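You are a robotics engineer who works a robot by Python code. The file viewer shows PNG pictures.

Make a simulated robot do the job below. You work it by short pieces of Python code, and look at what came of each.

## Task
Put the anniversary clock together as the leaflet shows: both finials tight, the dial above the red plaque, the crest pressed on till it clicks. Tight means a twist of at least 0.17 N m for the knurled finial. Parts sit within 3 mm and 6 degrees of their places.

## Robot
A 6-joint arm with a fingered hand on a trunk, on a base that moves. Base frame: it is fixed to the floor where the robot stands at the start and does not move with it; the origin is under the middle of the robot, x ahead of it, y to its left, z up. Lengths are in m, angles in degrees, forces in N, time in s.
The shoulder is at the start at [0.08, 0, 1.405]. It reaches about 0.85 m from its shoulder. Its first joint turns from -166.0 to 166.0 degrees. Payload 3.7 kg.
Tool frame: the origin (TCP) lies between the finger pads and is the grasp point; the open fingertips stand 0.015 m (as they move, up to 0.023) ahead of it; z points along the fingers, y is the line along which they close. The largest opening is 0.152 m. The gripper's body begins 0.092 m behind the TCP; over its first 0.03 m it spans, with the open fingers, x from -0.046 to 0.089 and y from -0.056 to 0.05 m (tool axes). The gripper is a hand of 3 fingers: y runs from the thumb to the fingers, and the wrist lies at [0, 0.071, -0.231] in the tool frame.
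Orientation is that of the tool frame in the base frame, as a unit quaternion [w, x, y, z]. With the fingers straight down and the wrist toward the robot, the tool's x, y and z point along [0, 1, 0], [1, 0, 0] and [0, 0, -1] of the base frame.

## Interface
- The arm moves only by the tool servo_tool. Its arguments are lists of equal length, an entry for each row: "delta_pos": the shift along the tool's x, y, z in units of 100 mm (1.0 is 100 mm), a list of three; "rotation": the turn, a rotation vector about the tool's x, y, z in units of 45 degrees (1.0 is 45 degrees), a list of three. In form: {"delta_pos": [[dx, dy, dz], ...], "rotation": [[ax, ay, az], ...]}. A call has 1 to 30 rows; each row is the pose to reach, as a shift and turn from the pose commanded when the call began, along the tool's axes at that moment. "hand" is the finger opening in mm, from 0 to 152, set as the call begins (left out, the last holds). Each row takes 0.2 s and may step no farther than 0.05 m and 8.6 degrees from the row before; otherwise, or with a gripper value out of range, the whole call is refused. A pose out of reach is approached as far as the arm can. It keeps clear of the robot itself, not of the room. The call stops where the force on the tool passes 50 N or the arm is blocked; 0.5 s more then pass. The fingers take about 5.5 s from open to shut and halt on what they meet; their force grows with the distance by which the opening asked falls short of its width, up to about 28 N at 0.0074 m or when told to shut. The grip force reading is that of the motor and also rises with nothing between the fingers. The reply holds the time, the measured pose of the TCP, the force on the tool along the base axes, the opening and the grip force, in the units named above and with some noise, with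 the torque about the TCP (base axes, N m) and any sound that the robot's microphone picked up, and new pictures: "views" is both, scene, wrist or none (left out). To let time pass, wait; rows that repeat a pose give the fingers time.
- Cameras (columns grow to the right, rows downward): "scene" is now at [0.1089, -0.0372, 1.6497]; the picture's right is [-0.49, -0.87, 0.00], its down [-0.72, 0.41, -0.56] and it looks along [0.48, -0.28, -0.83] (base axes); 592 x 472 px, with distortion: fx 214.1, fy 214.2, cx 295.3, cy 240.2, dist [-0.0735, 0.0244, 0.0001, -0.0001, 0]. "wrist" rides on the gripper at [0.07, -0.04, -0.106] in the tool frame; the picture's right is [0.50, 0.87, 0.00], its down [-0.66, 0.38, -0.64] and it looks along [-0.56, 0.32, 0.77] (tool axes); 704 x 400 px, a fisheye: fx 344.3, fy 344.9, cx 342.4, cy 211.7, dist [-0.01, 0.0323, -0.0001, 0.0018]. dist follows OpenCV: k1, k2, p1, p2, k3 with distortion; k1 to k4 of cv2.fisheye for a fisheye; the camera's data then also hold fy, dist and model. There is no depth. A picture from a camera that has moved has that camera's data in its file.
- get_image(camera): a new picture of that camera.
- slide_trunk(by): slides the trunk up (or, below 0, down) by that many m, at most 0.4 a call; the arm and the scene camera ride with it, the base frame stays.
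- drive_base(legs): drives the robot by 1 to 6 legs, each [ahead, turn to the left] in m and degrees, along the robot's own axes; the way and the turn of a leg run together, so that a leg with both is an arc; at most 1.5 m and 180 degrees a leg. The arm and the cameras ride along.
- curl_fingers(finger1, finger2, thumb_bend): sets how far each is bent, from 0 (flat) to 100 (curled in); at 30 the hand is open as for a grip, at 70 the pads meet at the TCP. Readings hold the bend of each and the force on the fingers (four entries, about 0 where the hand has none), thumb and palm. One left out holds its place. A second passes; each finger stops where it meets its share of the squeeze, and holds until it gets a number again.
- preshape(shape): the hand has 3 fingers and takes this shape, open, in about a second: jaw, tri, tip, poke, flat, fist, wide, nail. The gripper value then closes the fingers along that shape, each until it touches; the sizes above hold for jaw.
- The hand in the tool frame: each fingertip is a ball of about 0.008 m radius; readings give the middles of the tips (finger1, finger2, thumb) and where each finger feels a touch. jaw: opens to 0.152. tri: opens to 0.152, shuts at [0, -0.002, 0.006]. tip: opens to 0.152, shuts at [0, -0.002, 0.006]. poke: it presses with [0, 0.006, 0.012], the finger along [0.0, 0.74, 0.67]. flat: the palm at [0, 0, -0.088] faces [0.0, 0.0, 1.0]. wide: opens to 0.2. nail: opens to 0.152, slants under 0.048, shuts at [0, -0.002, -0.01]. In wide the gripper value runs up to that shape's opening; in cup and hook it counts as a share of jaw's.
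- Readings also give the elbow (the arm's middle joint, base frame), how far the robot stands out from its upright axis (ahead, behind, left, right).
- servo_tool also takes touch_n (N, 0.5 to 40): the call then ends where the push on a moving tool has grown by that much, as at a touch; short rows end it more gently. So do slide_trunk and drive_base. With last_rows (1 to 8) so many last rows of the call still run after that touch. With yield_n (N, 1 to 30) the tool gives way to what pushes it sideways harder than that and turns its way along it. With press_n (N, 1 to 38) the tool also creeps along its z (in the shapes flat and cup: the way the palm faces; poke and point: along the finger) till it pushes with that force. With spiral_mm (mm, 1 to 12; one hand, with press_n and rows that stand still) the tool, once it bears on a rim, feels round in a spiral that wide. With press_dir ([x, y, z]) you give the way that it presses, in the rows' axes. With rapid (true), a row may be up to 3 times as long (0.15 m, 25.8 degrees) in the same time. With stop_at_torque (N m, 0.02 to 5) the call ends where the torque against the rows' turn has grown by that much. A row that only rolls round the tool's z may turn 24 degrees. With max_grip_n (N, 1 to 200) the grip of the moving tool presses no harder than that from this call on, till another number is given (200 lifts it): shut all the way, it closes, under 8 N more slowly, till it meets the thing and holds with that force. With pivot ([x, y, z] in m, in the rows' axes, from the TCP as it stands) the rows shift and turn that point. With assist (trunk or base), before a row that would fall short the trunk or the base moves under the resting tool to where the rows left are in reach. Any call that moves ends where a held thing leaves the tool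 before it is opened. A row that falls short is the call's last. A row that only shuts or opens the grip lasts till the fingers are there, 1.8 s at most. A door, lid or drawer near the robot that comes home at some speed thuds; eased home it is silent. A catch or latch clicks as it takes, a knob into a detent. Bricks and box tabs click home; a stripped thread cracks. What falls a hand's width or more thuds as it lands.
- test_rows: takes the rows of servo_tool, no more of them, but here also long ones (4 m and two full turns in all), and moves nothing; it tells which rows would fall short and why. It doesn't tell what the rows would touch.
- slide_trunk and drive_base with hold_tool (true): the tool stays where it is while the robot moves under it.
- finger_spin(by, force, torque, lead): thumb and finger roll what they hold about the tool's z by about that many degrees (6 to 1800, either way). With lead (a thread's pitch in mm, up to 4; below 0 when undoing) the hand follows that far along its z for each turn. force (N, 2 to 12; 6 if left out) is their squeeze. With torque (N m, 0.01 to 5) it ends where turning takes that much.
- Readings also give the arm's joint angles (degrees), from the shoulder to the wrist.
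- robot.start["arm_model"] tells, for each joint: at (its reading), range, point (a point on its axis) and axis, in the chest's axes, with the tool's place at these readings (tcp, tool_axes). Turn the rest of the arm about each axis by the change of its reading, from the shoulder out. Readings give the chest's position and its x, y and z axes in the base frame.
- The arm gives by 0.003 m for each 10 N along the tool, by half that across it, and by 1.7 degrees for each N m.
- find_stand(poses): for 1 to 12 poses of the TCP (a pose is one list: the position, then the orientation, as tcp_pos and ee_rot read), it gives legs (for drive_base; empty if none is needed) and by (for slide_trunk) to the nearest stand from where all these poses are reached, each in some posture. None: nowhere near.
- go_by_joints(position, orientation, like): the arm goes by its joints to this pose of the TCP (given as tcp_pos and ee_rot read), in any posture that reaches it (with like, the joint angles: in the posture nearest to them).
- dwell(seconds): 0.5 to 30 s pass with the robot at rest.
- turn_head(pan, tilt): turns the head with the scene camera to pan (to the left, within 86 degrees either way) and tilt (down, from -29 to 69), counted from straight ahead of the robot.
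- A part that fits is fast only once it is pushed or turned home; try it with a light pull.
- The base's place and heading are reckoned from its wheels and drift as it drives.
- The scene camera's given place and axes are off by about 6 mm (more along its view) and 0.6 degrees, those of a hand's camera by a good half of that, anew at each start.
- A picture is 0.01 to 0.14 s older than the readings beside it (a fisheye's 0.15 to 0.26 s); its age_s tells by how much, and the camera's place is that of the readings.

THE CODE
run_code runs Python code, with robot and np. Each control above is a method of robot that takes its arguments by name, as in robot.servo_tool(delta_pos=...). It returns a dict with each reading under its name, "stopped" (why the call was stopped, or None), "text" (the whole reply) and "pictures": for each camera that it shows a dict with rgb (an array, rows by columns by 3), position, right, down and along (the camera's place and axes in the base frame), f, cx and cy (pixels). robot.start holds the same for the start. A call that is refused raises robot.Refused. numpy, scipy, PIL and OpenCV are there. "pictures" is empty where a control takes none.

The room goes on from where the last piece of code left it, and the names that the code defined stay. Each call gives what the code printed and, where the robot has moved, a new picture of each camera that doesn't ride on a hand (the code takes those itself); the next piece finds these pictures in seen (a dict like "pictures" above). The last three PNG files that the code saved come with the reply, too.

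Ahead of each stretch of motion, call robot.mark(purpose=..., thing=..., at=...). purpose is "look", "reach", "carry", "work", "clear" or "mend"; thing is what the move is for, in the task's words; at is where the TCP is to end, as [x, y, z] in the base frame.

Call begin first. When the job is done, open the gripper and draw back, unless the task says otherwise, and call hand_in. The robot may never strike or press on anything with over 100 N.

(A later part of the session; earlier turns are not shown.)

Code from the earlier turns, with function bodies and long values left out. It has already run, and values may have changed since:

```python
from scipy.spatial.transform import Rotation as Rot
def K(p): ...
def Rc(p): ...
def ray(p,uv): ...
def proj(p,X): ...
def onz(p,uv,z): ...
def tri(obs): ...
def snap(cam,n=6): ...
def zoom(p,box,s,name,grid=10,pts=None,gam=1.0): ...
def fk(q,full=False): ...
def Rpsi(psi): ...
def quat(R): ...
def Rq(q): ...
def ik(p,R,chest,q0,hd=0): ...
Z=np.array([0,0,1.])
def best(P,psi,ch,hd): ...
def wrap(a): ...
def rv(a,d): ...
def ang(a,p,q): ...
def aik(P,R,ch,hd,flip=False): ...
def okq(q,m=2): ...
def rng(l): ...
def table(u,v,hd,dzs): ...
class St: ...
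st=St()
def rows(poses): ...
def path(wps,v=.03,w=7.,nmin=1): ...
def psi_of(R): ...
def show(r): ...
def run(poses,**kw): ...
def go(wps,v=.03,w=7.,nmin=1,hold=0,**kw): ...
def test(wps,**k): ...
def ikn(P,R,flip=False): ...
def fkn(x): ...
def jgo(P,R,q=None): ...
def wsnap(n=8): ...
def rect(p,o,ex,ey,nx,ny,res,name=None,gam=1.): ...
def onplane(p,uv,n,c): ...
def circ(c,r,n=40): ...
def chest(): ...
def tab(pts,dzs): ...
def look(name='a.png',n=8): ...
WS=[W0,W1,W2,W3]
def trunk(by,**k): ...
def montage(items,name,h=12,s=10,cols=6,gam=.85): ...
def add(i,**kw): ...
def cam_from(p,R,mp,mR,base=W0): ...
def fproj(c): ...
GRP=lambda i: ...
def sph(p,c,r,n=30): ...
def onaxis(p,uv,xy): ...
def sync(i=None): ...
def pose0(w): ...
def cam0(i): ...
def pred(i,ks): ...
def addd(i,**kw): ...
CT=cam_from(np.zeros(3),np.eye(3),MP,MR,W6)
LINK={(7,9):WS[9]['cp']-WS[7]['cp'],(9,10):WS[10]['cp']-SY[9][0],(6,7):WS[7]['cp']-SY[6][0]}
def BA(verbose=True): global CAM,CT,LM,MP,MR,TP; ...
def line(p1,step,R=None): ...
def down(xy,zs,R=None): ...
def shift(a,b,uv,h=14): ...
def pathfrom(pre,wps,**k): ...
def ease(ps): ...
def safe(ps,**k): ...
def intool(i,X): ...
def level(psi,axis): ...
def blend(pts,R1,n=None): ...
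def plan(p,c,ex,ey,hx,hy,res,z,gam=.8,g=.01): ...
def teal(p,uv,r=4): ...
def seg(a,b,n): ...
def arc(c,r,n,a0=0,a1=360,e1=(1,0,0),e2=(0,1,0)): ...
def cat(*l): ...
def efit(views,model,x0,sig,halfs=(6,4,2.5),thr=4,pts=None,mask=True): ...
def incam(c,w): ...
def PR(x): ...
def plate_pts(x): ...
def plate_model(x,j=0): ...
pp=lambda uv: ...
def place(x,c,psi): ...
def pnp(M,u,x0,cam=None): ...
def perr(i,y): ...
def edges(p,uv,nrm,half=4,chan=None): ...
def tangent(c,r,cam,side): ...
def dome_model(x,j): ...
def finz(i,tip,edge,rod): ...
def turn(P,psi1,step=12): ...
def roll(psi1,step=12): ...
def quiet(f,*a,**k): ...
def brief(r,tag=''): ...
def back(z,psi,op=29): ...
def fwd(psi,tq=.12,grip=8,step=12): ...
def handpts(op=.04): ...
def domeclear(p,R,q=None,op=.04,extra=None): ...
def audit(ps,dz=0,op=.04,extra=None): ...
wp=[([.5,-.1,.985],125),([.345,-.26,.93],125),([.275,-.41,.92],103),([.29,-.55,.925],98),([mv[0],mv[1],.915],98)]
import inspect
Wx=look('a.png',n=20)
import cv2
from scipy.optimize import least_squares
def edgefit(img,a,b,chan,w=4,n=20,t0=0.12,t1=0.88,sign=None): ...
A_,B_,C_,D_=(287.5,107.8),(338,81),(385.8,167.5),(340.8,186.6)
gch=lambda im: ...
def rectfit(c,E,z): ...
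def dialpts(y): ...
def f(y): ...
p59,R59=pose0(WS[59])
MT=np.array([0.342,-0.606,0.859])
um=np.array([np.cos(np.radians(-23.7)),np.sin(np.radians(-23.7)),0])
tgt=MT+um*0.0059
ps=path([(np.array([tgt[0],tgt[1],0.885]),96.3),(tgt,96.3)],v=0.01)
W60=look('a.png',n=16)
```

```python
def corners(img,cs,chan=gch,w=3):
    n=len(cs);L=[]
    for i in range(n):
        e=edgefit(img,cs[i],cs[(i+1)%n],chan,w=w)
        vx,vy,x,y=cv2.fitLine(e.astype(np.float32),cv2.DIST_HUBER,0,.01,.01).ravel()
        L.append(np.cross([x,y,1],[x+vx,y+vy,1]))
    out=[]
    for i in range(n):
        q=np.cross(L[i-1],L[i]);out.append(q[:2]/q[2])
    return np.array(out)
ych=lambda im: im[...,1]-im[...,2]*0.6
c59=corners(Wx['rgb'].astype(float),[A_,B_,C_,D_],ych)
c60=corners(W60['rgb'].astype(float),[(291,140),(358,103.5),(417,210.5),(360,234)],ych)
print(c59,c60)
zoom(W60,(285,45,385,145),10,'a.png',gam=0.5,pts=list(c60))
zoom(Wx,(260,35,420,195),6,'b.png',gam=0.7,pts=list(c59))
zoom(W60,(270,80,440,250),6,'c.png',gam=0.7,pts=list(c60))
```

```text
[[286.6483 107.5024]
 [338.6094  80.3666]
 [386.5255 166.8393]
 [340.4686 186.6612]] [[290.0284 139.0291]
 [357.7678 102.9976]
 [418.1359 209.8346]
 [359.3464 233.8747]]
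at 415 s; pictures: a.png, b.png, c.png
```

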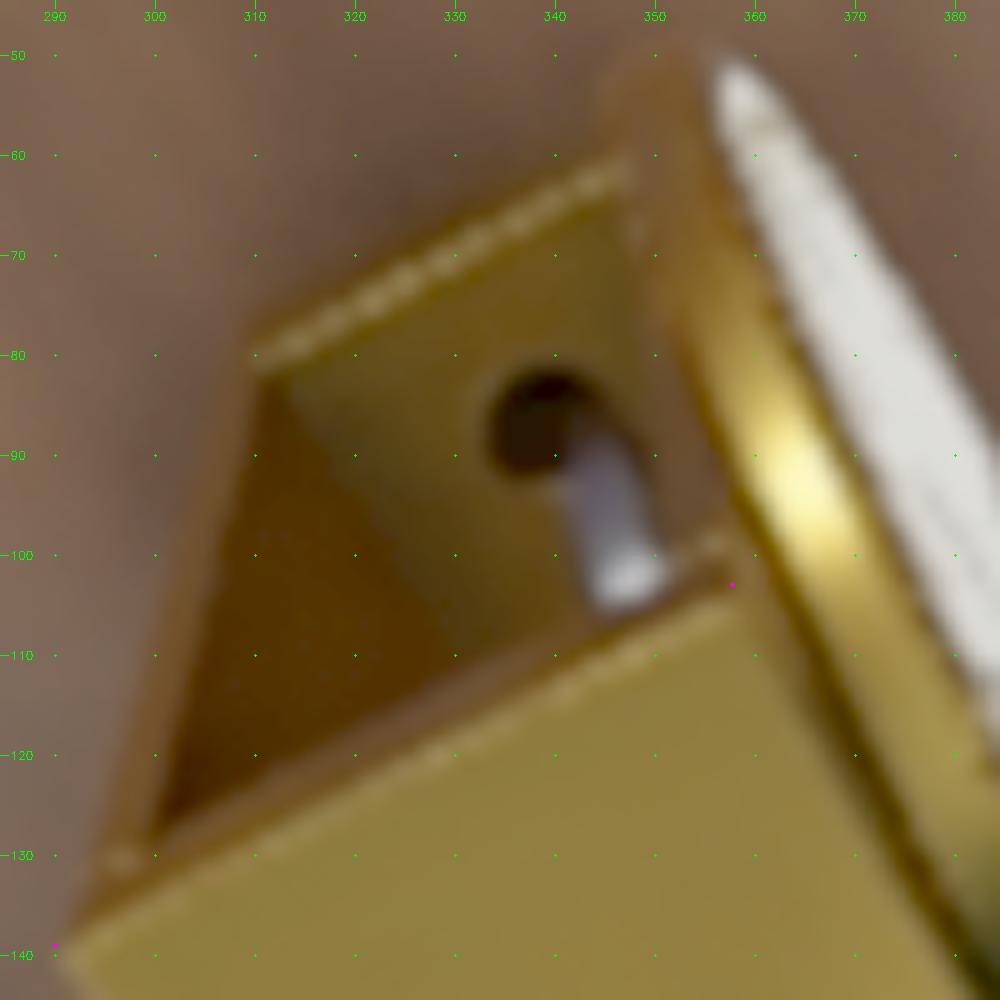

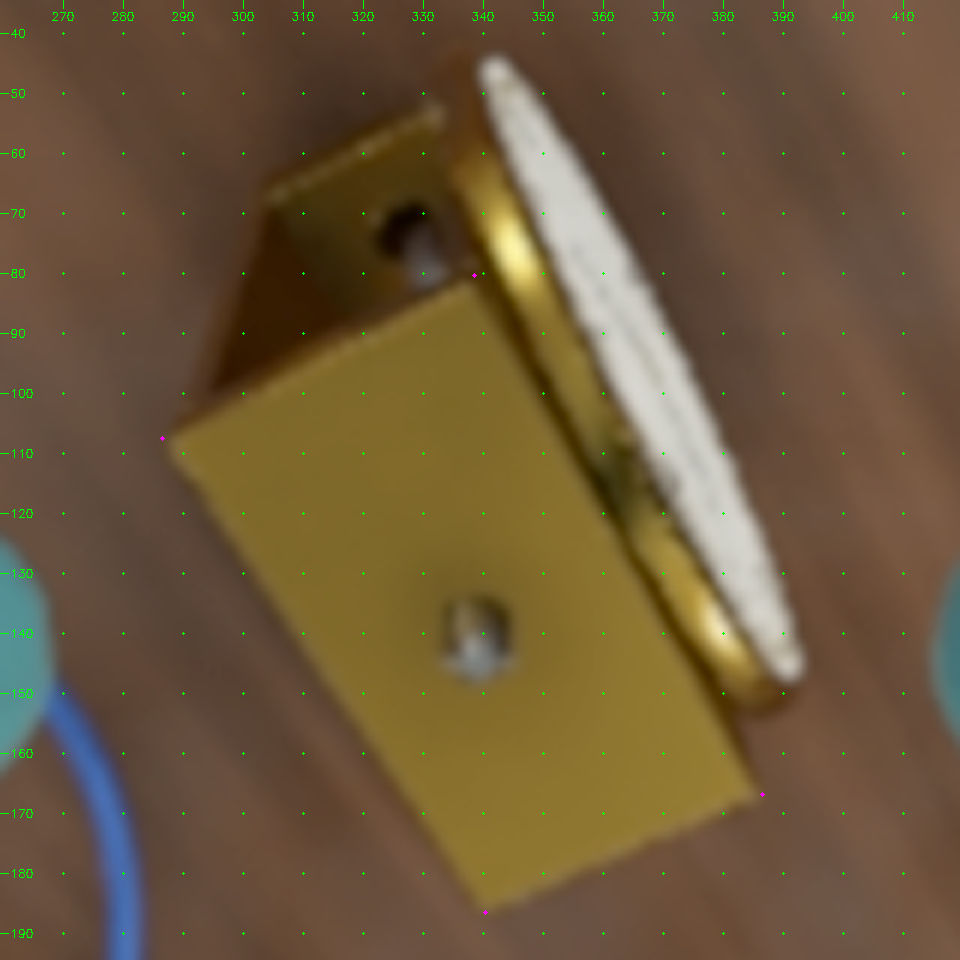

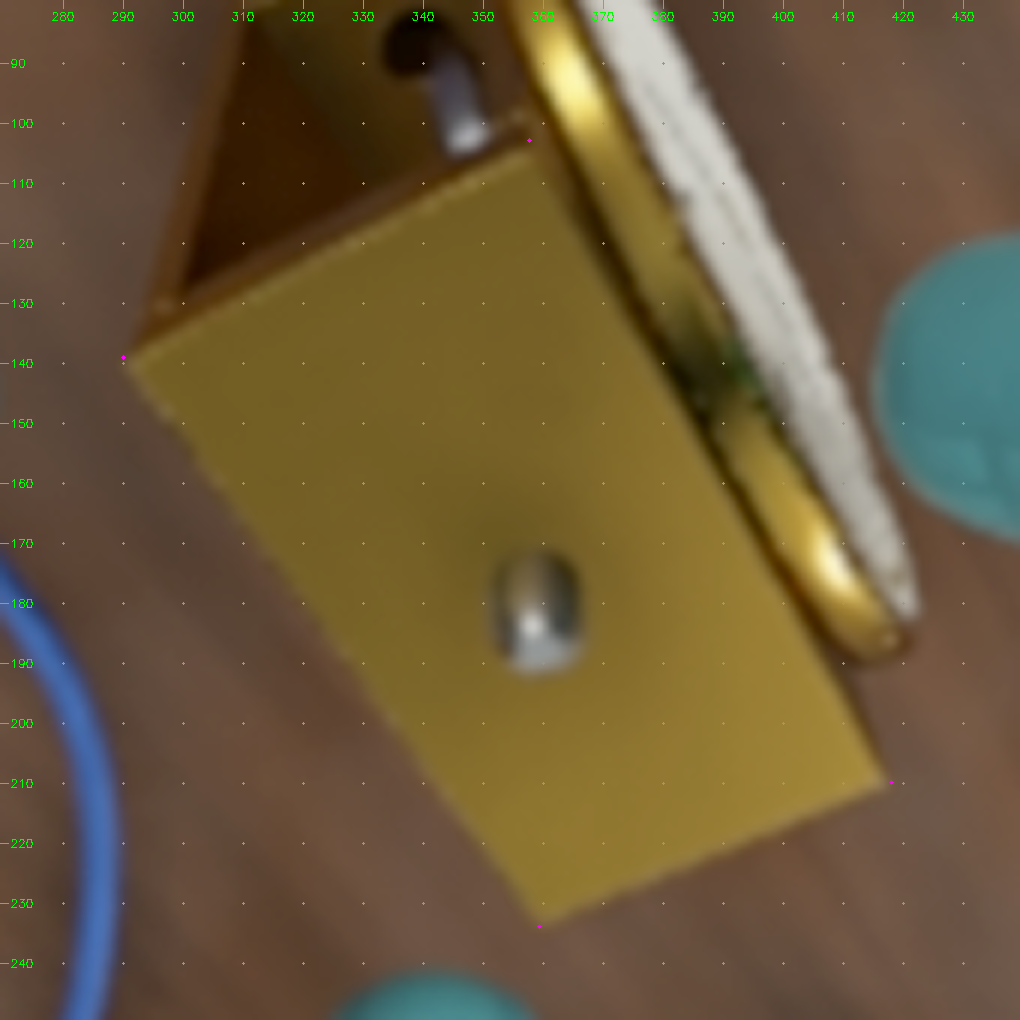

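```python
U59=dict(A=(287.5,107.8),B=(338.3,81.1),C=(385.7,166.7),D=(340.7,186.0),E=(304.0,67.6),H=(327.3,74.0),P=(339.3,145))
U60=dict(A=(290.8,139.4),B=(357.5,103.8),C=(417.3,209.7),D=(359.6,233.2),E=(309.5,80.9),H=(339.2,87.2),P=(359.7,187.5))
def MM(g):
    a,b,h,hp,eb=g[:5]   # half depth, half width, top-to-floor-top, pin height ; frame: x back, y left, z up, origin top centre (mm)
    return dict(A=(a,-b,0),B=(-a,-b,0),C=(-a,b,0),D=(a,b,0),E=(a,-eb,-h),H=(0,-16,-h),P=(0,0,hp))
def camat(p,R):
    c=dict(CT); c['position']=p+R@CT['position']
    for k in('right','down','along'): c[k]=R@CT[k]
    return c
p60,R60=pose0(W60); print(p60,st.p)
def f(x):
    M=MM(x[4:9]);Rm=Rot.from_euler('z',x[3],degrees=True).as_matrix();out=[]
    for j,(U,p,R) in enumerate([(U59,p59,R59),(U60,(p60+st.p)/2,Rot.from_matrix([R60,st.R]).mean().as_matrix())]):
        d=x[9+6*j:15+6*j]
        cc=camat(p+d[:3]/1000,Rot.from_rotvec(np.radians(d[3:])).as_matrix()@R)
        for k in U: out+=list((proj(cc,(x[:3]+Rm@np.array(M[k]))/1000)-U[k])/0.35)
        out+=list(d[:3]/0.6)+list(d[3:]/0.15)
    out.append((x[8]-x[5])/0.5)
    return np.array(out)
s_=least_squares(f,np.r_[342,-606,859,-23.7,14,28,70,6,28,np.zeros(12)])
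print(s_.x.round(2),np.sqrt(np.diag(np.linalg.inv(s_.jac.T@s_.jac))).round(2),s_.fun.round(1))
xm=s_.x.copy()
```

```text
[ 0.348  -0.6086  0.8674] [ 0.3474 -0.6084  0.868 ]
[ 343.03 -604.31  855.3   -24.09   14.5    28.45   72.97    7.71   27.77   -0.6     0.34    0.71   -0.08    0.11    0.      0.6    -0.34   -0.71
   -0.12    0.08    0.  ] [0.99 0.87 2.01 0.15 0.22 0.41 1.61 0.26 0.34 0.44 0.44 0.53 0.12 0.12 0.13 0.44 0.44 0.53 0.11 0.12 0.13] [ 1.4 -1.  -0.8  0.7  0.2  0.5 -0.4  1.  -4.5  2.4  4.1 -3.8  0.2  0.  -1.   0.6  1.2 -0.5  0.7  0.   0.9 -0.8 -0.4  1.2 -1.7 -0.1  0.8 -0.1 -3.7
  2.1  3.6 -2.7  0.1 -0.   1.  -0.6 -1.2 -0.8  0.5  0.  -1.4]
at 415 s; pictures: none, as the robot has not moved
```

```python
def MM(g):
    a,b,h,hp,eb,ea=g[:6]
    return dict(A=(a,-b,0),B=(-a,-b,0),C=(-a,b,0),D=(a,b,0),E=(ea,-eb,-h),H=(0,-16,-h),P=(0,0,hp))
VW=[(U59,p59,R59),(U60,(p60+st.p)/2,Rot.from_matrix([R60,st.R]).mean().as_matrix())]
def fm(x):
    M=MM(x[4:10]);Rm=Rot.from_euler('z',x[3],degrees=True).as_matrix();out=[]
    for j,(U,p,R) in enumerate(VW):
        d=x[10+6*j:16+6*j]
        cc=camat(p+d[:3]/1000,Rot.from_rotvec(np.radians(d[3:])).as_matrix()@R)
        for k in U: out+=list((proj(cc,(x[:3]+Rm@np.array(M[k]))/1000)-U[k])/0.35)
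        out+=list(d[:3]/0.6)+list(d[3:]/0.15)
    out.append((x[2]-x[6]-788)/2)
    return np.array(out)
s_=least_squares(fm,np.r_[342,-606,859,-23.7,14,28,70,6,28,14,np.zeros(12)])
print(s_.x.round(2),np.sqrt(np.diag(np.linalg.inv(s_.jac.T@s_.jac))).round(2),s_.fun.round(1))
xm=s_.x.copy()
```

```text
[ 341.53 -605.49  858.46  -24.01   14.29   27.82   67.79    7.52   27.67   12.1    -0.56    0.23    0.24    0.1     0.14   -0.01    0.56   -0.23
   -0.48    0.13    0.1     0.01] [0.64 0.59 1.05 0.15 0.12 0.23 0.91 0.23 0.25 0.24 0.44 0.44 0.51 0.12 0.12 0.13 0.44 0.44 0.47 0.12 0.12 0.13] [ 0.4 -0.4 -0.8  0.4  0.6 -0.3 -0.8  1.  -0.7  0.5  1.8 -1.1  0.  -0.1 -0.9  0.4  0.4  0.6  0.9 -0.1 -0.8 -0.  -0.1  0.4 -0.8 -0.9  0.2  0.2  0.6
 -0.4  1.   0.6  0.1  0.1  0.9 -0.4 -0.8  0.8  0.6  0.1  1.3]
at 415 s; pictures: none, as the robot has not moved
```

```python
st.p=VW[1][1]+xm[16:19]/1000
MT=xm[:3]/1000; um=np.array([np.cos(np.radians(-24)),np.sin(np.radians(-24)),0])
tgt=MT+um*0.0055; tgt[2]=0.8505
r=run(ease(path([(tgt,96.0)],v=0.006)),touch_n=4,hand=61)
print(r['finger forces'])
W61=look('a.png',n=8)
if not r['stopped']:
    r=run([(st.p.copy(),st.R.copy())]*3,hand=36,max_grip_n=13)
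    print(r['finger forces'],r['fingertips'],r['bend'])
    W62=look('b.png',n=12)
```

```text
t 416.5 stop: None tcp [0.3467, -0.6082, 0.851] psi 96.2 tilt [ 0.01 -0.11] F [1.7, 0.8, -0.2] T [-0.01, -0.03, 0.0] w 0.061 g 0.0 q [23.7, 25.6, 0.0, 67.3, -21.5, -58.5, -145.2] chest [0.0162, -0.1346, 1.3952] {"joints allow a turn about the tool's z of": [70.0, -20.0]}
[0.0, 0.1, 0.0, 0.0, 0.1, 0.0]
W 61 cam-tcp [ 0.0697 -0.0414 -0.1047] cam-cmd [ 0.0694 -0.042  -0.1053] tcp-cmd [ 0.0001 -0.0005  0.0005] tips [[0.0345, 0.0186, 0.0066], [-0.0329, 0.0195, 0.0064], [0.0004, -0.0394, 0.0063]]
t 418.0 stop: None tcp [0.3466, -0.6079, 0.8508] psi 96.2 tilt [ 0.01 -0.11] F [0.6, 0.5, -1.2] T [0.02, -0.01, -0.01] w 0.0414 g 12.9 q [23.7, 25.6, 0.0, 67.4, -21.4, -58.5, -145.3] chest [0.0164, -0.1347, 1.3952] {'mean force': [0.13, 0.19, 0.08], 'touch': [[0.0229, 0.0133, 0.0059], [-0.015, 0.0155, 0.0045], [0.0048, -0.0207, 0.004]], "joints allow a turn about the tool's z of": [70.0, -20.0]}
[14.3, 8.1, 0.0, 0.0, 6.4, 0.0] [[0.0282, 0.0153, 0.0055], [-0.0201, 0.0124, 0.0043], [-0.0001, -0.0235, 0.0035]] [57.0, 63.0, 60.0]
W 62 cam-tcp [ 0.0697 -0.0415 -0.1046] cam-cmd [ 0.0695 -0.0417 -0.105 ] tcp-cmd [ 0.     -0.0002  0.0003] tips [[0.0282, 0.0153, 0.0055], [-0.0201, 0.0124, 0.0043], [-0.0001, -0.0235, 0.0035]]
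at 418 s; pictures: scene, a.png, b.png
```

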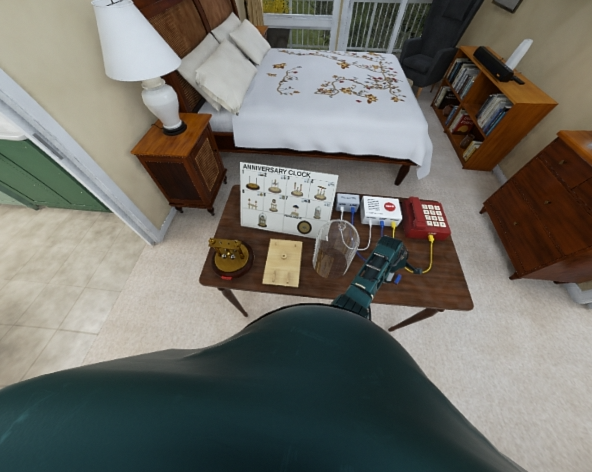

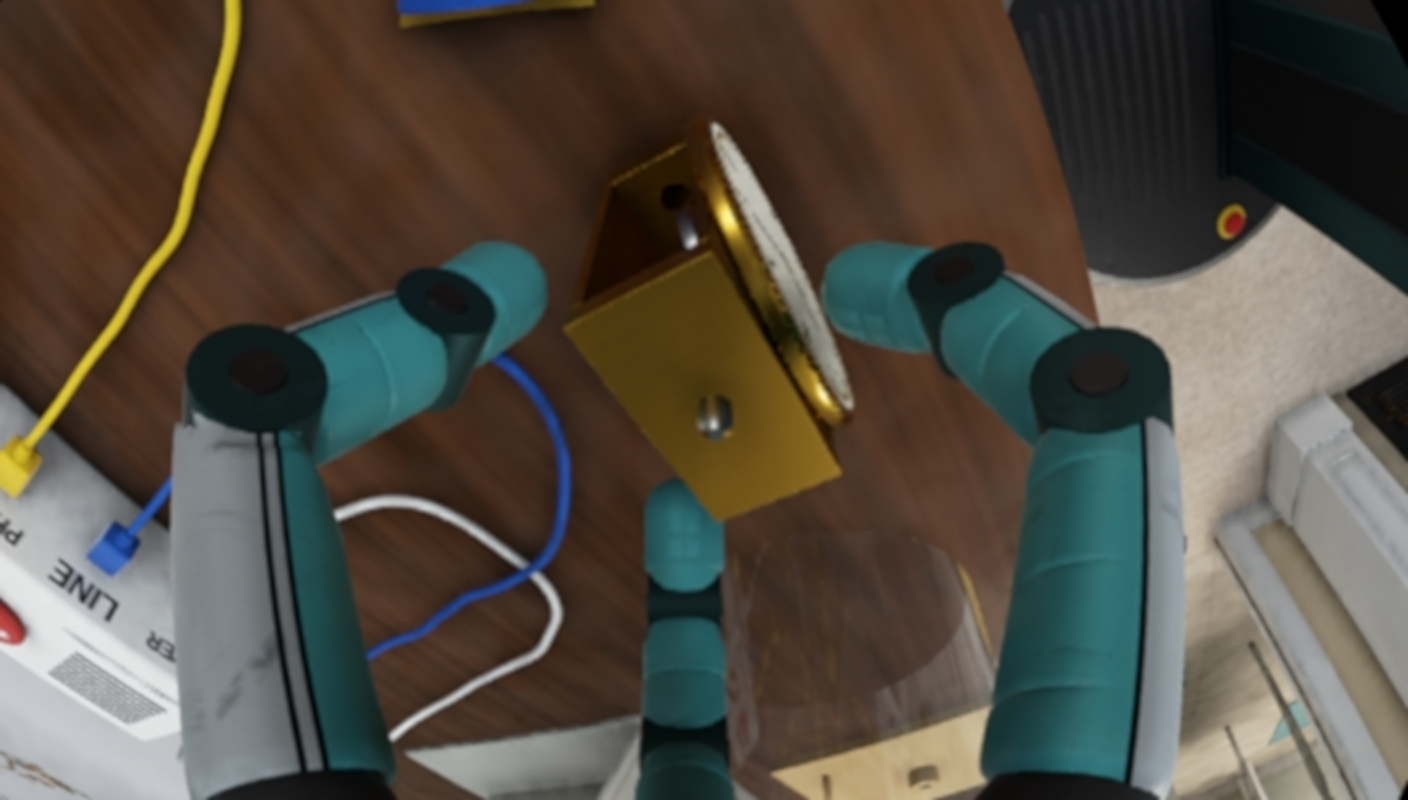

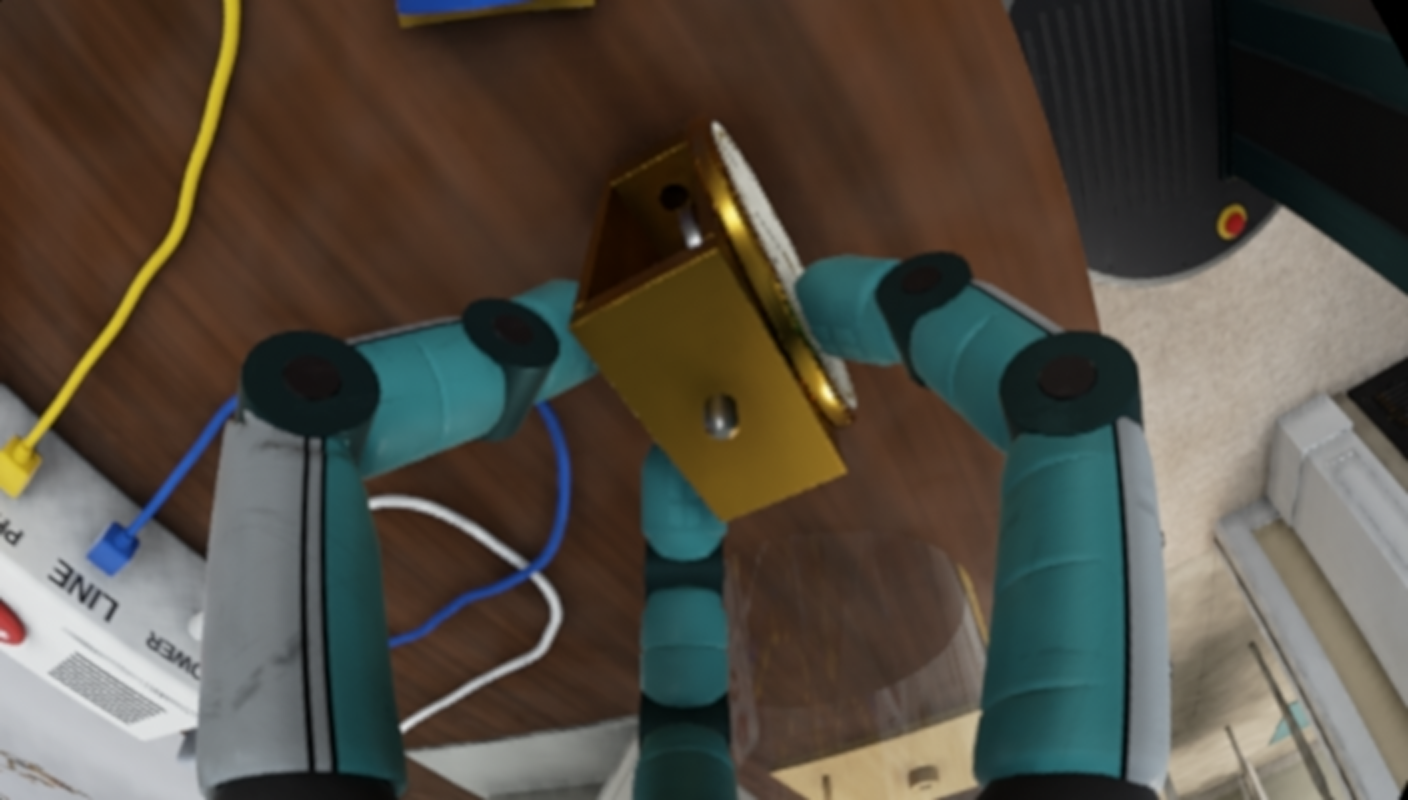

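```python
print(wp)
PC=(LM['PpL']+LM['PpR'])/2; print(PC,(LM['rodLt']+LM['rodRt'])/2, np.degrees(np.arctan2(*(LM['PpL']-LM['PpR'])[1::-1])))
ub=np.array([np.cos(np.radians(-23.2)),np.sin(np.radians(-23.2)),0]); vb=np.array([-ub[1],ub[0],0])
hov=np.array([0.6027,-0.029,0])+ub*0.0058; hov[2]=1.018
p0=st.p.copy()
wq=[(p0+Z*0.03,96),(np.array([.325,-.595,.915]),96),(np.array([.285,-.54,.93]),98),(np.array([.275,-.41,.935]),103),(np.array([.345,-.26,.96]),118),(np.array([.48,-.10,1.01]),115),(np.array([.565,-.035,1.022]),102),(hov,96.8)]
ps=path(wq,v=0.036)
print(len(ps))
print(audit(ps,0,0.04))
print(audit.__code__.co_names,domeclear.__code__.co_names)
```

```text
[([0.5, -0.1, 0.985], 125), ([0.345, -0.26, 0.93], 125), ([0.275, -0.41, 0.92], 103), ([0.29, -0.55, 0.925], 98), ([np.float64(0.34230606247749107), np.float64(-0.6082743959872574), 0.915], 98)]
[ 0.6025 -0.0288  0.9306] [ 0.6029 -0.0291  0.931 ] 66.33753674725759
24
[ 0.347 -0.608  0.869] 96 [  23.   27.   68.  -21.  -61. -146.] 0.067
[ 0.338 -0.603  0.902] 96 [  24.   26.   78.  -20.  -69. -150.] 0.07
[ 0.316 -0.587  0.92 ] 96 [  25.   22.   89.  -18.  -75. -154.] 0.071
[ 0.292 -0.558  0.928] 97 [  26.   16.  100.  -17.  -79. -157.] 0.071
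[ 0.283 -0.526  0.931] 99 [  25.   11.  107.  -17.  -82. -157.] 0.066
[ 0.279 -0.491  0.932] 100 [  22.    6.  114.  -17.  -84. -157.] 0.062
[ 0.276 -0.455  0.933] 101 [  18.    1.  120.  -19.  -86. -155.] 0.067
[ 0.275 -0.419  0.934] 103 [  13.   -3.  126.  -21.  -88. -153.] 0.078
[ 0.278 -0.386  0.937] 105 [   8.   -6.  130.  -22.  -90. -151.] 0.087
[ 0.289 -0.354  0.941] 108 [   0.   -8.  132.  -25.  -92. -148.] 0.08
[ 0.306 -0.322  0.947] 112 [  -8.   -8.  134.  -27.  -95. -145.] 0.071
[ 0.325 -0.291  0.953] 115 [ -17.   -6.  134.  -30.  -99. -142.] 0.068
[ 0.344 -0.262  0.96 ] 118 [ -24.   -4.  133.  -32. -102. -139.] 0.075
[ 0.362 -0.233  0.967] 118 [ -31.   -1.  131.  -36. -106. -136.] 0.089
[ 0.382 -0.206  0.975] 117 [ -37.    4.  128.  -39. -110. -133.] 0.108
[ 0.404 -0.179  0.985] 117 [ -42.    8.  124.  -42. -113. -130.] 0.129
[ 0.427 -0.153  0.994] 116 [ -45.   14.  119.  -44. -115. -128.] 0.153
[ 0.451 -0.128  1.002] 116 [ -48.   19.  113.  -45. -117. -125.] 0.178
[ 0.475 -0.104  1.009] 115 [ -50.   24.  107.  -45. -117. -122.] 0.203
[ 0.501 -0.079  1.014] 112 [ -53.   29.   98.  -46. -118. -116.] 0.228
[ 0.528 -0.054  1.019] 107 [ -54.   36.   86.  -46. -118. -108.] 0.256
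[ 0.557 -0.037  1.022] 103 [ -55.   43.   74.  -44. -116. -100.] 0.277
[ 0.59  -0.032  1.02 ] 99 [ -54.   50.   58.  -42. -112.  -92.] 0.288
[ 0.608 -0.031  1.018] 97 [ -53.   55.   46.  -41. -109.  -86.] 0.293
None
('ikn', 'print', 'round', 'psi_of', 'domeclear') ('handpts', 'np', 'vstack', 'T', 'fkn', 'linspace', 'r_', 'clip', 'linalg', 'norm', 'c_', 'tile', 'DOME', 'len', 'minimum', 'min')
at 418 s; pictures: none, as the robot has not moved
```

```python
robot.mark(purpose='carry',thing='movement with the dial',at=[float(hov[0]),float(hov[1]),0.987])
r=run(path([(p0+Z*0.025,96)],v=0.007))
print(r['finger forces'],r['fingertips'])
W63=look('a.png',n=4)
if not r['stopped'] and min(r['finger forces'][0],r['finger forces'][1],r['finger forces'][4])>3:
    ps=ease(path(wq[1:],v=0.034))
    print(len(ps))
    r=safe(ps)
    print(r['finger forces'],r['fingertips'])
    W64=look('b.png',n=16)
```

```text
t 419.5 stop: None tcp [0.3464, -0.6071, 0.8762] psi 96.2 tilt [ 0.01 -0.11] F [-0.2, 0.5, -3.6] T [-0.02, -0.04, 0.0] w 0.0414 g 13.1 q [23.7, 25.4, 0.0, 73.3, -20.3, -63.8, -147.6] chest [0.0152, -0.1359, 1.3959] {'touch': [[0.0228, 0.0131, 0.0064], [-0.0148, 0.0149, 0.0051], [0.0052, -0.0211, 0.0036]], "joints allow a turn about the tool's z of": [80.0, -20.0]}
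[14.3, 8.1, 0.0, 0.0, 6.1, 0.0] [[0.0282, 0.0153, 0.0055], [-0.0196, 0.0111, 0.005], [-0.0001, -0.0235, 0.0035]]
W 63 cam-tcp [ 0.0698 -0.0436 -0.104 ] cam-cmd [ 0.0697 -0.043  -0.1048] tcp-cmd [-0.0002  0.0006  0.0007] tips [[0.0282, 0.0153, 0.0055], [-0.0196, 0.0111, 0.005], [-0.0001, -0.0235, 0.0035]]
26
would fall short: row 17, 18, 19, 20, 21, 22, 23, 24 (row 17: joint 5 at its end (1 is at the shoulder); short by 0.012 m and 0.0 degrees; another posture of the arm reaches the last pose; with assist the robot looks for a place from which the rows are in reach)
fingertips at the last pose, as now bent (base frame): [[0.579, -0.018, 1.009], [0.627, -0.017, 1.01], [0.611, -0.055, 1.012]]
Traceback (most recent call last):
  File "code107", line 8, in <module>
    r=safe(ps)
  File "code36", line 15, in safe
    if 'every row is in reach' not in t: print(t);raise Exception('short')
                                                  ^^^^^^^^^^^^^^^^^^^^^^^^
Exception: short
at 420 s; pictures: scene, a.png
```

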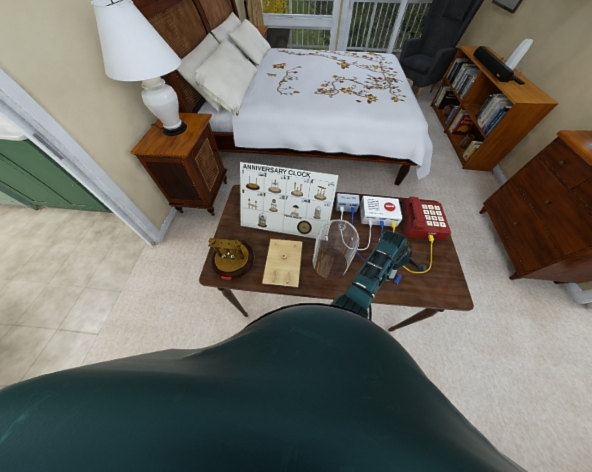

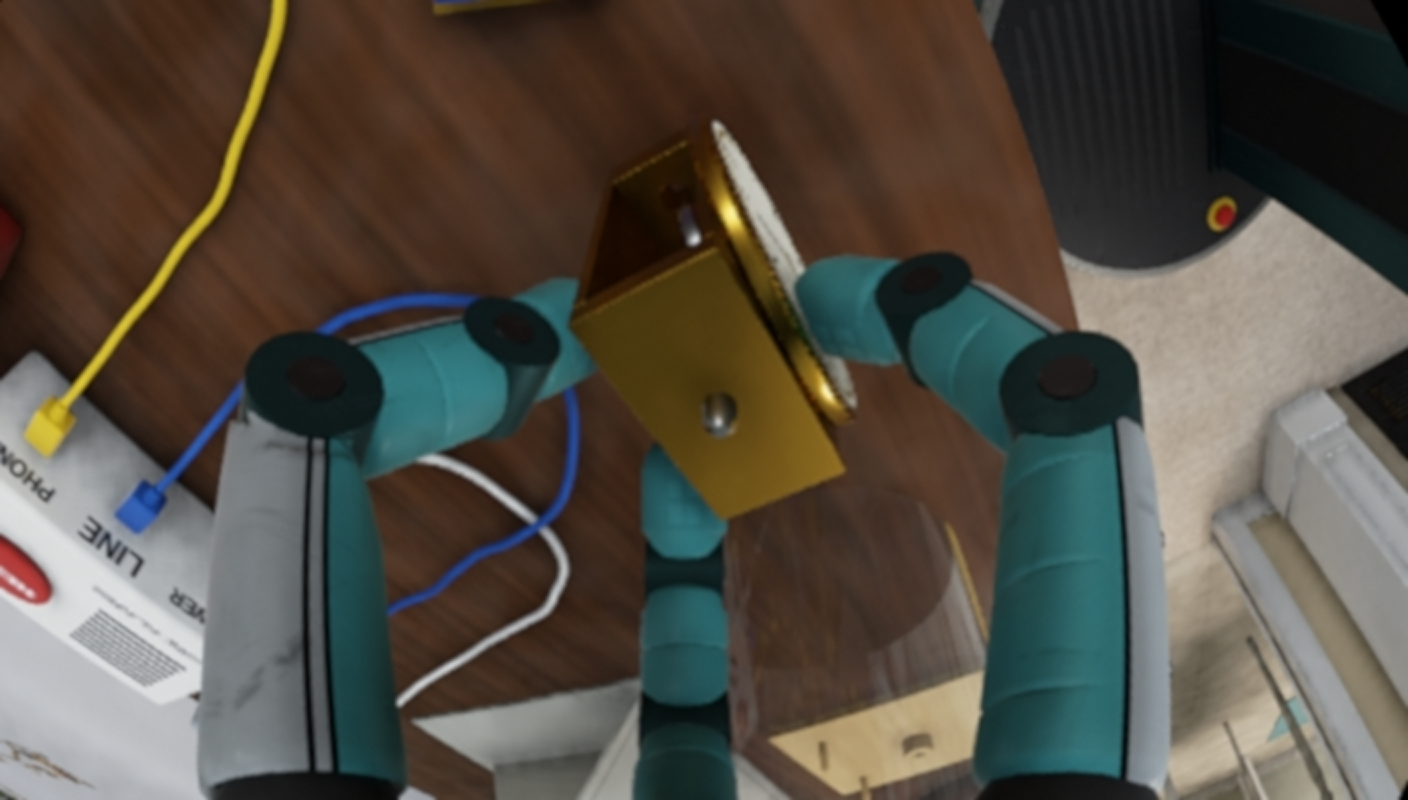

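```python
print([j['range'] for j in robot.start['arm_model']['joints']] if 'joints' in robot.start['arm_model'] else robot.start['arm_model'])
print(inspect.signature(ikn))
wq=[(np.array([.325,-.595,.91]),96),(np.array([.285,-.54,.925]),98),(np.array([.275,-.41,.93]),103),(np.array([.345,-.26,.945]),118),(np.array([.47,-.105,.975]),120),(np.array([.54,-.035,1.005]),112),(np.array([.58,-.024,1.016]),103),(hov-Z*0.002,96.8)]
ps=ease(path(wq,v=0.034))
audit(ps,0,0.04)
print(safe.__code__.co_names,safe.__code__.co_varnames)
```

```text
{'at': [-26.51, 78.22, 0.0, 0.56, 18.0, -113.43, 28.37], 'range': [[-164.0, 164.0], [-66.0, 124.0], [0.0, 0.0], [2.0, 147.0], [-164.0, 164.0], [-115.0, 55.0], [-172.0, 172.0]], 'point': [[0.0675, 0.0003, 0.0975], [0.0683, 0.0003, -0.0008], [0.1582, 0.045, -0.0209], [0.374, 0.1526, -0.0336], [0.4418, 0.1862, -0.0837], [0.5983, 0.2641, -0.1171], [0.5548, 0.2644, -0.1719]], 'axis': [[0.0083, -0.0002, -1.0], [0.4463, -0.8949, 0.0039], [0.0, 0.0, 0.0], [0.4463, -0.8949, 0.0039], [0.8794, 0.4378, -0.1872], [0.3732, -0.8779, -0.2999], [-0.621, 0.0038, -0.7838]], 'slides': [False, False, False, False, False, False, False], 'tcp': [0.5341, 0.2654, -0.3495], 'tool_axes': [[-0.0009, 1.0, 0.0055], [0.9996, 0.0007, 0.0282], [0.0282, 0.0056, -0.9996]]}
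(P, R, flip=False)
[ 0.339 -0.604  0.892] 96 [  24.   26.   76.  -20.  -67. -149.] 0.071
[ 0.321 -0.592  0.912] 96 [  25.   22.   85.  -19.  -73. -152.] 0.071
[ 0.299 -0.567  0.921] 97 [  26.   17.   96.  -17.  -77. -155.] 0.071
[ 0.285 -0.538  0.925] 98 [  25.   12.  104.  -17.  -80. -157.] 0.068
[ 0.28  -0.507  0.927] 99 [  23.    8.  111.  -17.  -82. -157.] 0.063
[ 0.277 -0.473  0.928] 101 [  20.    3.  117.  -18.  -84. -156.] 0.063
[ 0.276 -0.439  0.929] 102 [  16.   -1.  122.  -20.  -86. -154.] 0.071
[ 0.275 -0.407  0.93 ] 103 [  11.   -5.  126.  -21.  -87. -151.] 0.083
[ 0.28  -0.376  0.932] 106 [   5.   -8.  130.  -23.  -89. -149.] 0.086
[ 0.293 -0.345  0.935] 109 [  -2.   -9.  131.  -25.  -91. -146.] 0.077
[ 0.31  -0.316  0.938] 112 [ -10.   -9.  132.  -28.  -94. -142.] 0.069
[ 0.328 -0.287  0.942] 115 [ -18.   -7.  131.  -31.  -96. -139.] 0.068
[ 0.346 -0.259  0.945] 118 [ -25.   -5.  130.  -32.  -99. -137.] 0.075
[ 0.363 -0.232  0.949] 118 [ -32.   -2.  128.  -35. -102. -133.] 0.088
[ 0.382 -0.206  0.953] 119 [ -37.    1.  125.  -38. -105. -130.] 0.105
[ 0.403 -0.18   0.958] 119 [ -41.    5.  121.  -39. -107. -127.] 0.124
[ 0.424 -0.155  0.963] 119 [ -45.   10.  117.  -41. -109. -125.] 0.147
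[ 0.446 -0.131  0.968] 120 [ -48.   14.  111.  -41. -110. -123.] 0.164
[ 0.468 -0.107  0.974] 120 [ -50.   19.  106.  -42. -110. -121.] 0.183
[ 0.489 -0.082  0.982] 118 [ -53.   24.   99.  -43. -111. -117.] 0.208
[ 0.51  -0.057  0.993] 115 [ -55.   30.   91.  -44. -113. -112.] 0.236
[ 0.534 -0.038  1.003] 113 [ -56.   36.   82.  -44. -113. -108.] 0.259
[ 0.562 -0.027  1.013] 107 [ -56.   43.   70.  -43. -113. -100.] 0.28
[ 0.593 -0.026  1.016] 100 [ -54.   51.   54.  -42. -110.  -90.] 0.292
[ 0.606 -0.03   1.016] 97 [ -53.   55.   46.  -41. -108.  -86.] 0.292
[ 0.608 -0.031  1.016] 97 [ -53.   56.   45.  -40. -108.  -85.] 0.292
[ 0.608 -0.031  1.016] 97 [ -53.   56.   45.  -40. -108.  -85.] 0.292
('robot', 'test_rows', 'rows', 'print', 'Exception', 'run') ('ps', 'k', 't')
at 420 s; pictures: none, as the robot has not moved
```

```python
r=safe(ps)
print(r['finger forces'],r['fingertips'])
W64=look('a.png',n=20)
zoom(W64,(260,0,440,150),6,'b.png',gam=0.65)
```

```text
t 425.6 stop: None tcp [0.6089, -0.0313, 1.0136] psi 96.9 tilt [-0.21 -0.36] F [0.2, -0.8, -3.1] T [-0.01, -0.02, 0.0] w 0.0412 g 13.3 q [-53.8, 54.2, 0.0, 47.8, -41.3, -109.6, -85.9] chest [0.0156, -0.1349, 1.3945] {'touch': [[0.0227, 0.0133, 0.0059], [-0.0156, 0.0149, 0.0042], [0.0041, -0.0205, 0.0047]], "joints allow a turn about the tool's z of": [20.0, -90.0]}
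[14.9, 8.0, 0.0, 0.1, 6.8, 0.0] [[0.0282, 0.0153, 0.0055], [-0.0209, 0.012, 0.0053], [0.0002, -0.0242, 0.0048]]
W 64 cam-tcp [ 0.0707 -0.0413 -0.1051] cam-cmd [ 0.0694 -0.0409 -0.1032] tcp-cmd [ 0.0009 -0.     -0.0024] tips [[0.0282, 0.0153, 0.0055], [-0.0209, 0.012, 0.0053], [0.0002, -0.0242, 0.0048]]
at 426 s; pictures: scene, a.png, b.png
```

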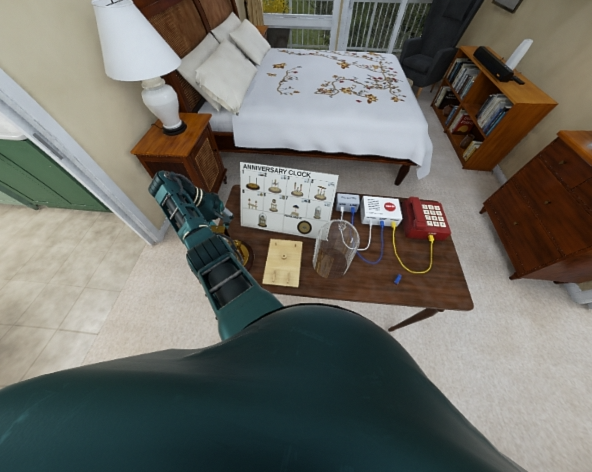

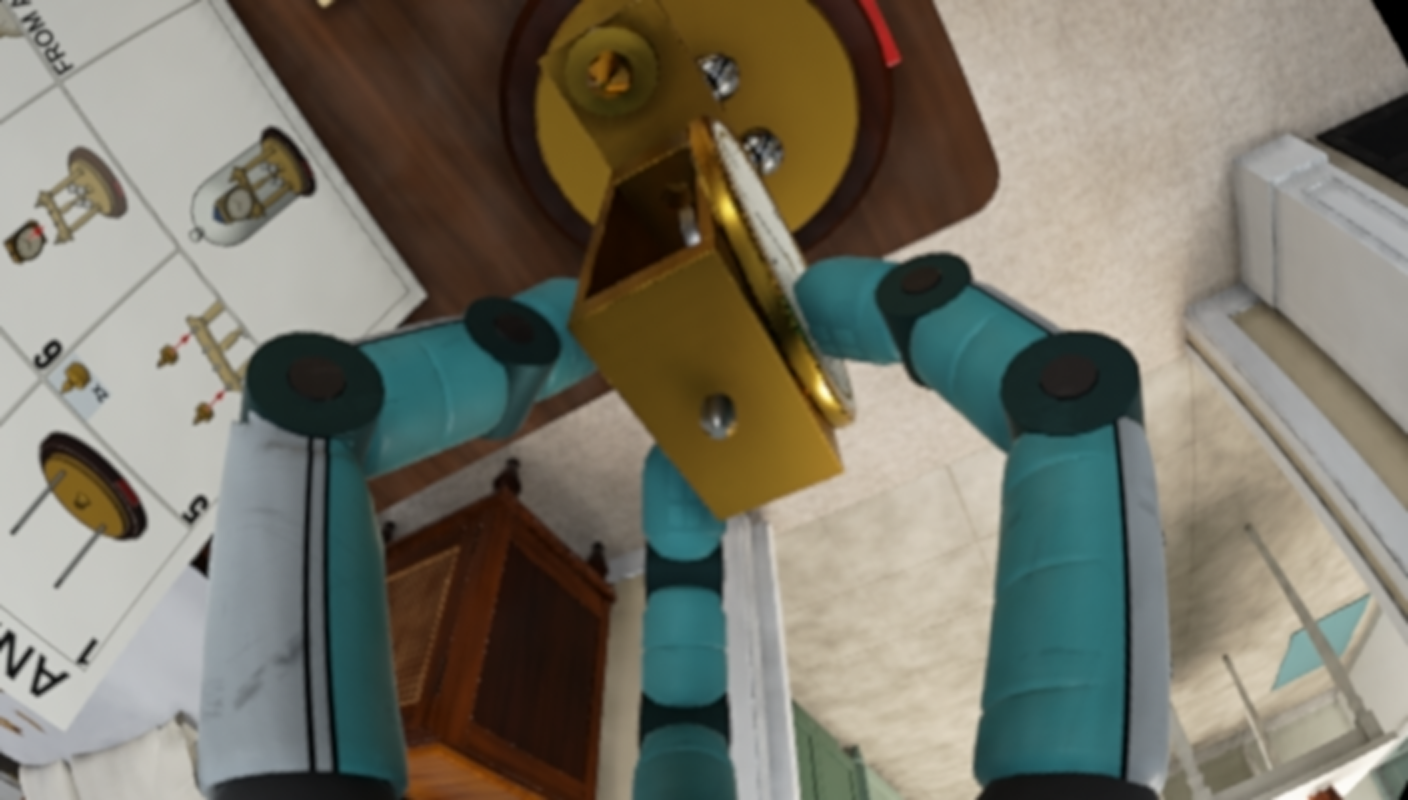

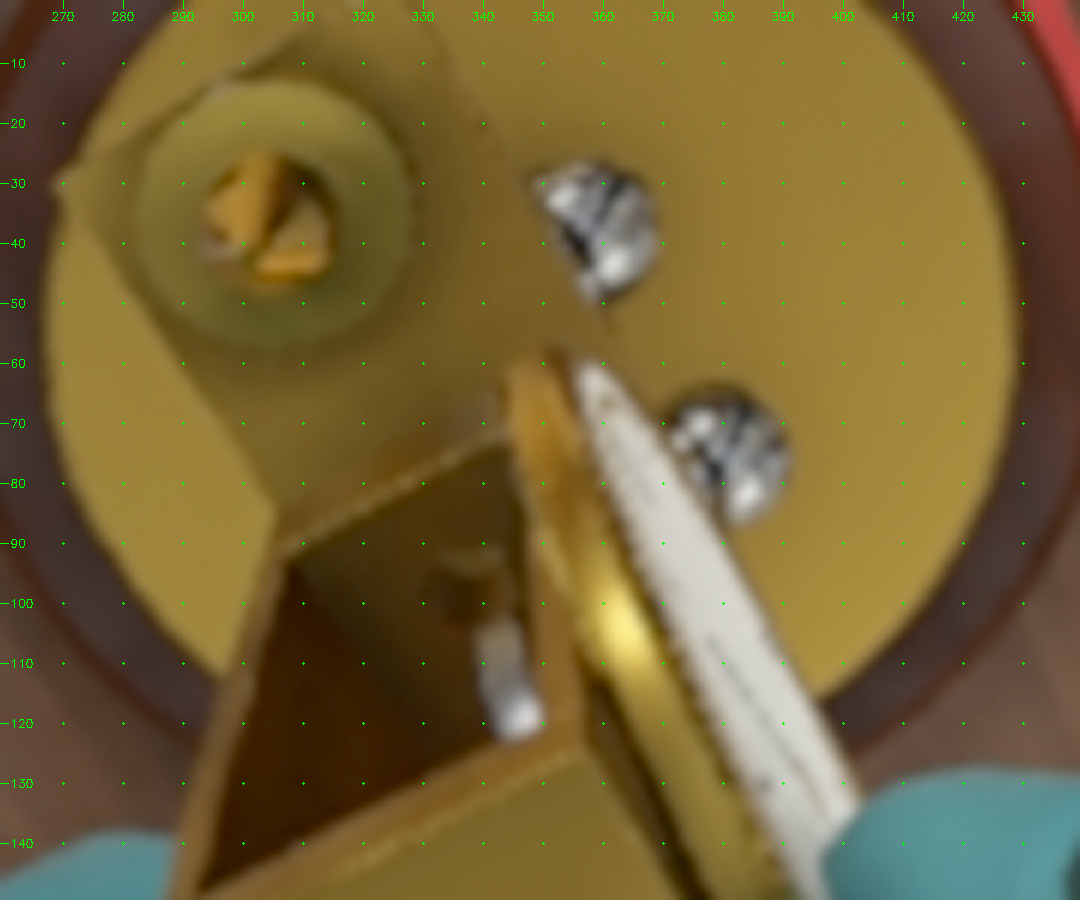

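```python
c61=corners(W61['rgb'].astype(float),[(282.5,164),(356,125),(421,236),(360,261)],ych)
c63=corners(W63['rgb'].astype(float),[(285.5,162),(358,123),(423,235),(362,260)],ych)
print(c61,c63)
F61=dict(A=(283,164),B=(355.5,125.5),C=(420.3,236),D=(360.3,260.3),E=(305.5,93),H=(337,98.5),P=(357.5,214),d1=(357.5,62),d2=(425,204))
items=[]
for k,uv in F61.items():
    items.append((k+'61',W61,uv))
for k,uv in F61.items():
    items.append((k+'63',W63,uv))
for k,uv in F61.items():
    items.append((k+'64',W64,uv))
montage(items,'a.png',h=10,s=8,cols=9,gam=0.65)
for k,uv in F61.items():
    print(k,shift(W61,W62,uv,9),shift(W61,W63,uv,9),shift(W63,W64,uv,9))
pred(64,'pb1 pb2 pb3 pb4 leafBL trayBL rodRt PpR PpL')
```

```text
[[279.4434 163.2067]
 [356.0138 123.577 ]
 [421.5035 236.5768]
 [358.3055 261.0699]] [[281.9848 161.672 ]
 [357.7403 121.6608]
 [423.7296 235.0767]
 [360.4862 260.3288]]
A None None (array([0.28, 0.32]), 0.904)
B (array([ 1.8 , -0.75]), 0.987) (array([ 1.37, -1.41]), 0.987) (array([-0.04,  0.06]), 0.881)
C (array([ 2.83, -0.88]), 0.993) (array([ 2.18, -1.36]), 0.987) None
D (array([ 2.26, -0.52]), 0.954) (array([ 2.23, -1.53]), 0.961) None
E (array([-0.26,  0.39]), 0.982) (array([ 1.4 , -1.22]), 0.896) (array([ 1.64, -0.86]), 0.9)
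H (array([-0.46,  0.06]), 0.978) (array([0.12, 0.24]), 0.67) (array([0.63, 0.75]), 0.765)
P None (array([ 2.45, -1.37]), 0.888) (array([-1.33,  1.04]), 0.857)
d1 (array([ 0.35, -0.33]), 0.986) (array([ 0.69, -0.86]), 0.994) (array([0.76, 0.71]), 0.933)
d2 (array([ 1.88, -0.76]), 0.958) (array([ 1.78, -1.18]), 0.972) None
at 426 s; pictures: a.png
```

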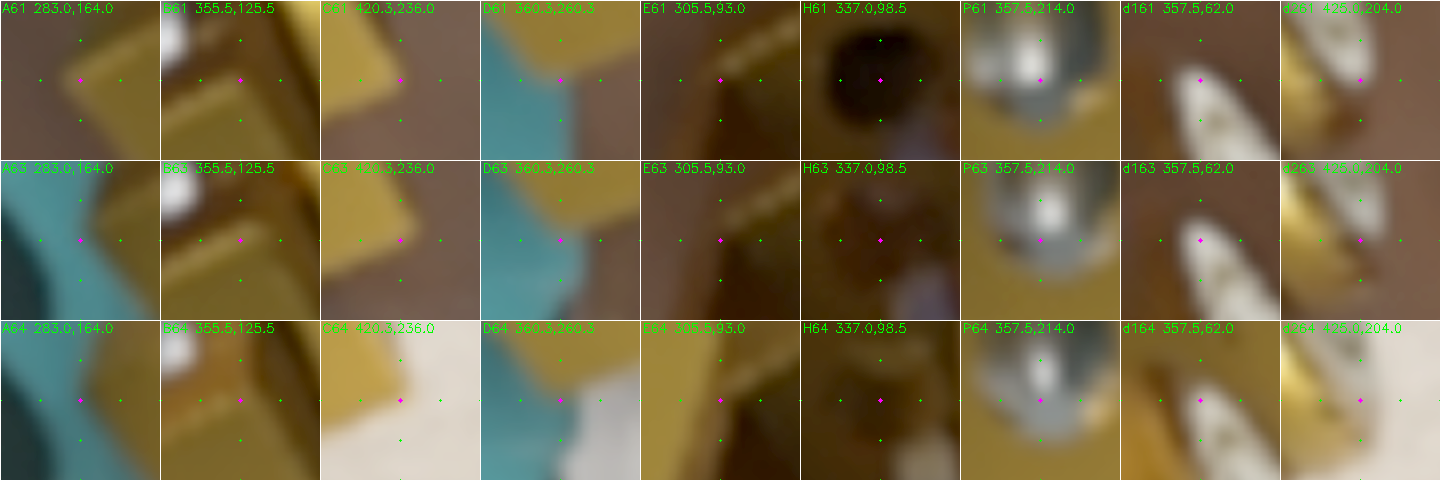

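```python
p64,R64=pose0(W64); c64=camat(p64,R64)
CC=(LM['rodLt']+LM['rodRt'])/2
dv=LM['rodLt']-LM['rodRt'];dv[2]=0;vb=dv/np.linalg.norm(dv);ub=np.array([vb[1],-vb[0],0]);print(np.degrees(np.arctan2(ub[1],ub[0])))
for k in('Pc1','Pc2','PpL','PpR'): print(k,((LM[k]-CC)@ub*1000).round(1),((LM[k]-CC)@vb*1000).round(1))
def CK(a,b,z): return np.array([CC[0],CC[1],0])+ub*a/1000+vb*b/1000+Z*z
def ring(c,r,n=40): return [c+r*np.array([np.cos(t),np.sin(t),0]) for t in np.linspace(0,2*np.pi,n,endpoint=False)]
P3=[CK(19,-63,.919),CK(-19,-63,.919)]+[CK(s_*19,b,.919) for s_ in(1,-1) for b in range(-58,-15,5)]+ring(CK(0,-50,.931),.012)+[CK(0,-50,.952),LM['pb3'],LM['pb4'],LM['PpR']]+ring(CK(0,0,.813),.072,72)
zoom(W64,(255,0,435,150),7,'a.png',gam=0.65,pts=[proj(c64,X) for X in P3])
print(proj(c64,LM['leafBL']),proj(c64,LM['trayBL']),proj(c64,LM['PpR']))
zoom(W64,(140,0,240,170),6,'b.png',gam=0.8,pts=[proj(c64,LM[k]) for k in('leafBL','trayBL')])
```

```text
-23.050176324702612
Pc1 19.0 63.2
Pc2 -18.7 62.9
PpL -0.3 16.1
PpR -0.6 -15.9
[213.28   147.5286] [161.3021   3.2696] [338.8564  84.8548]
at 426 s; pictures: a.png, b.png
```

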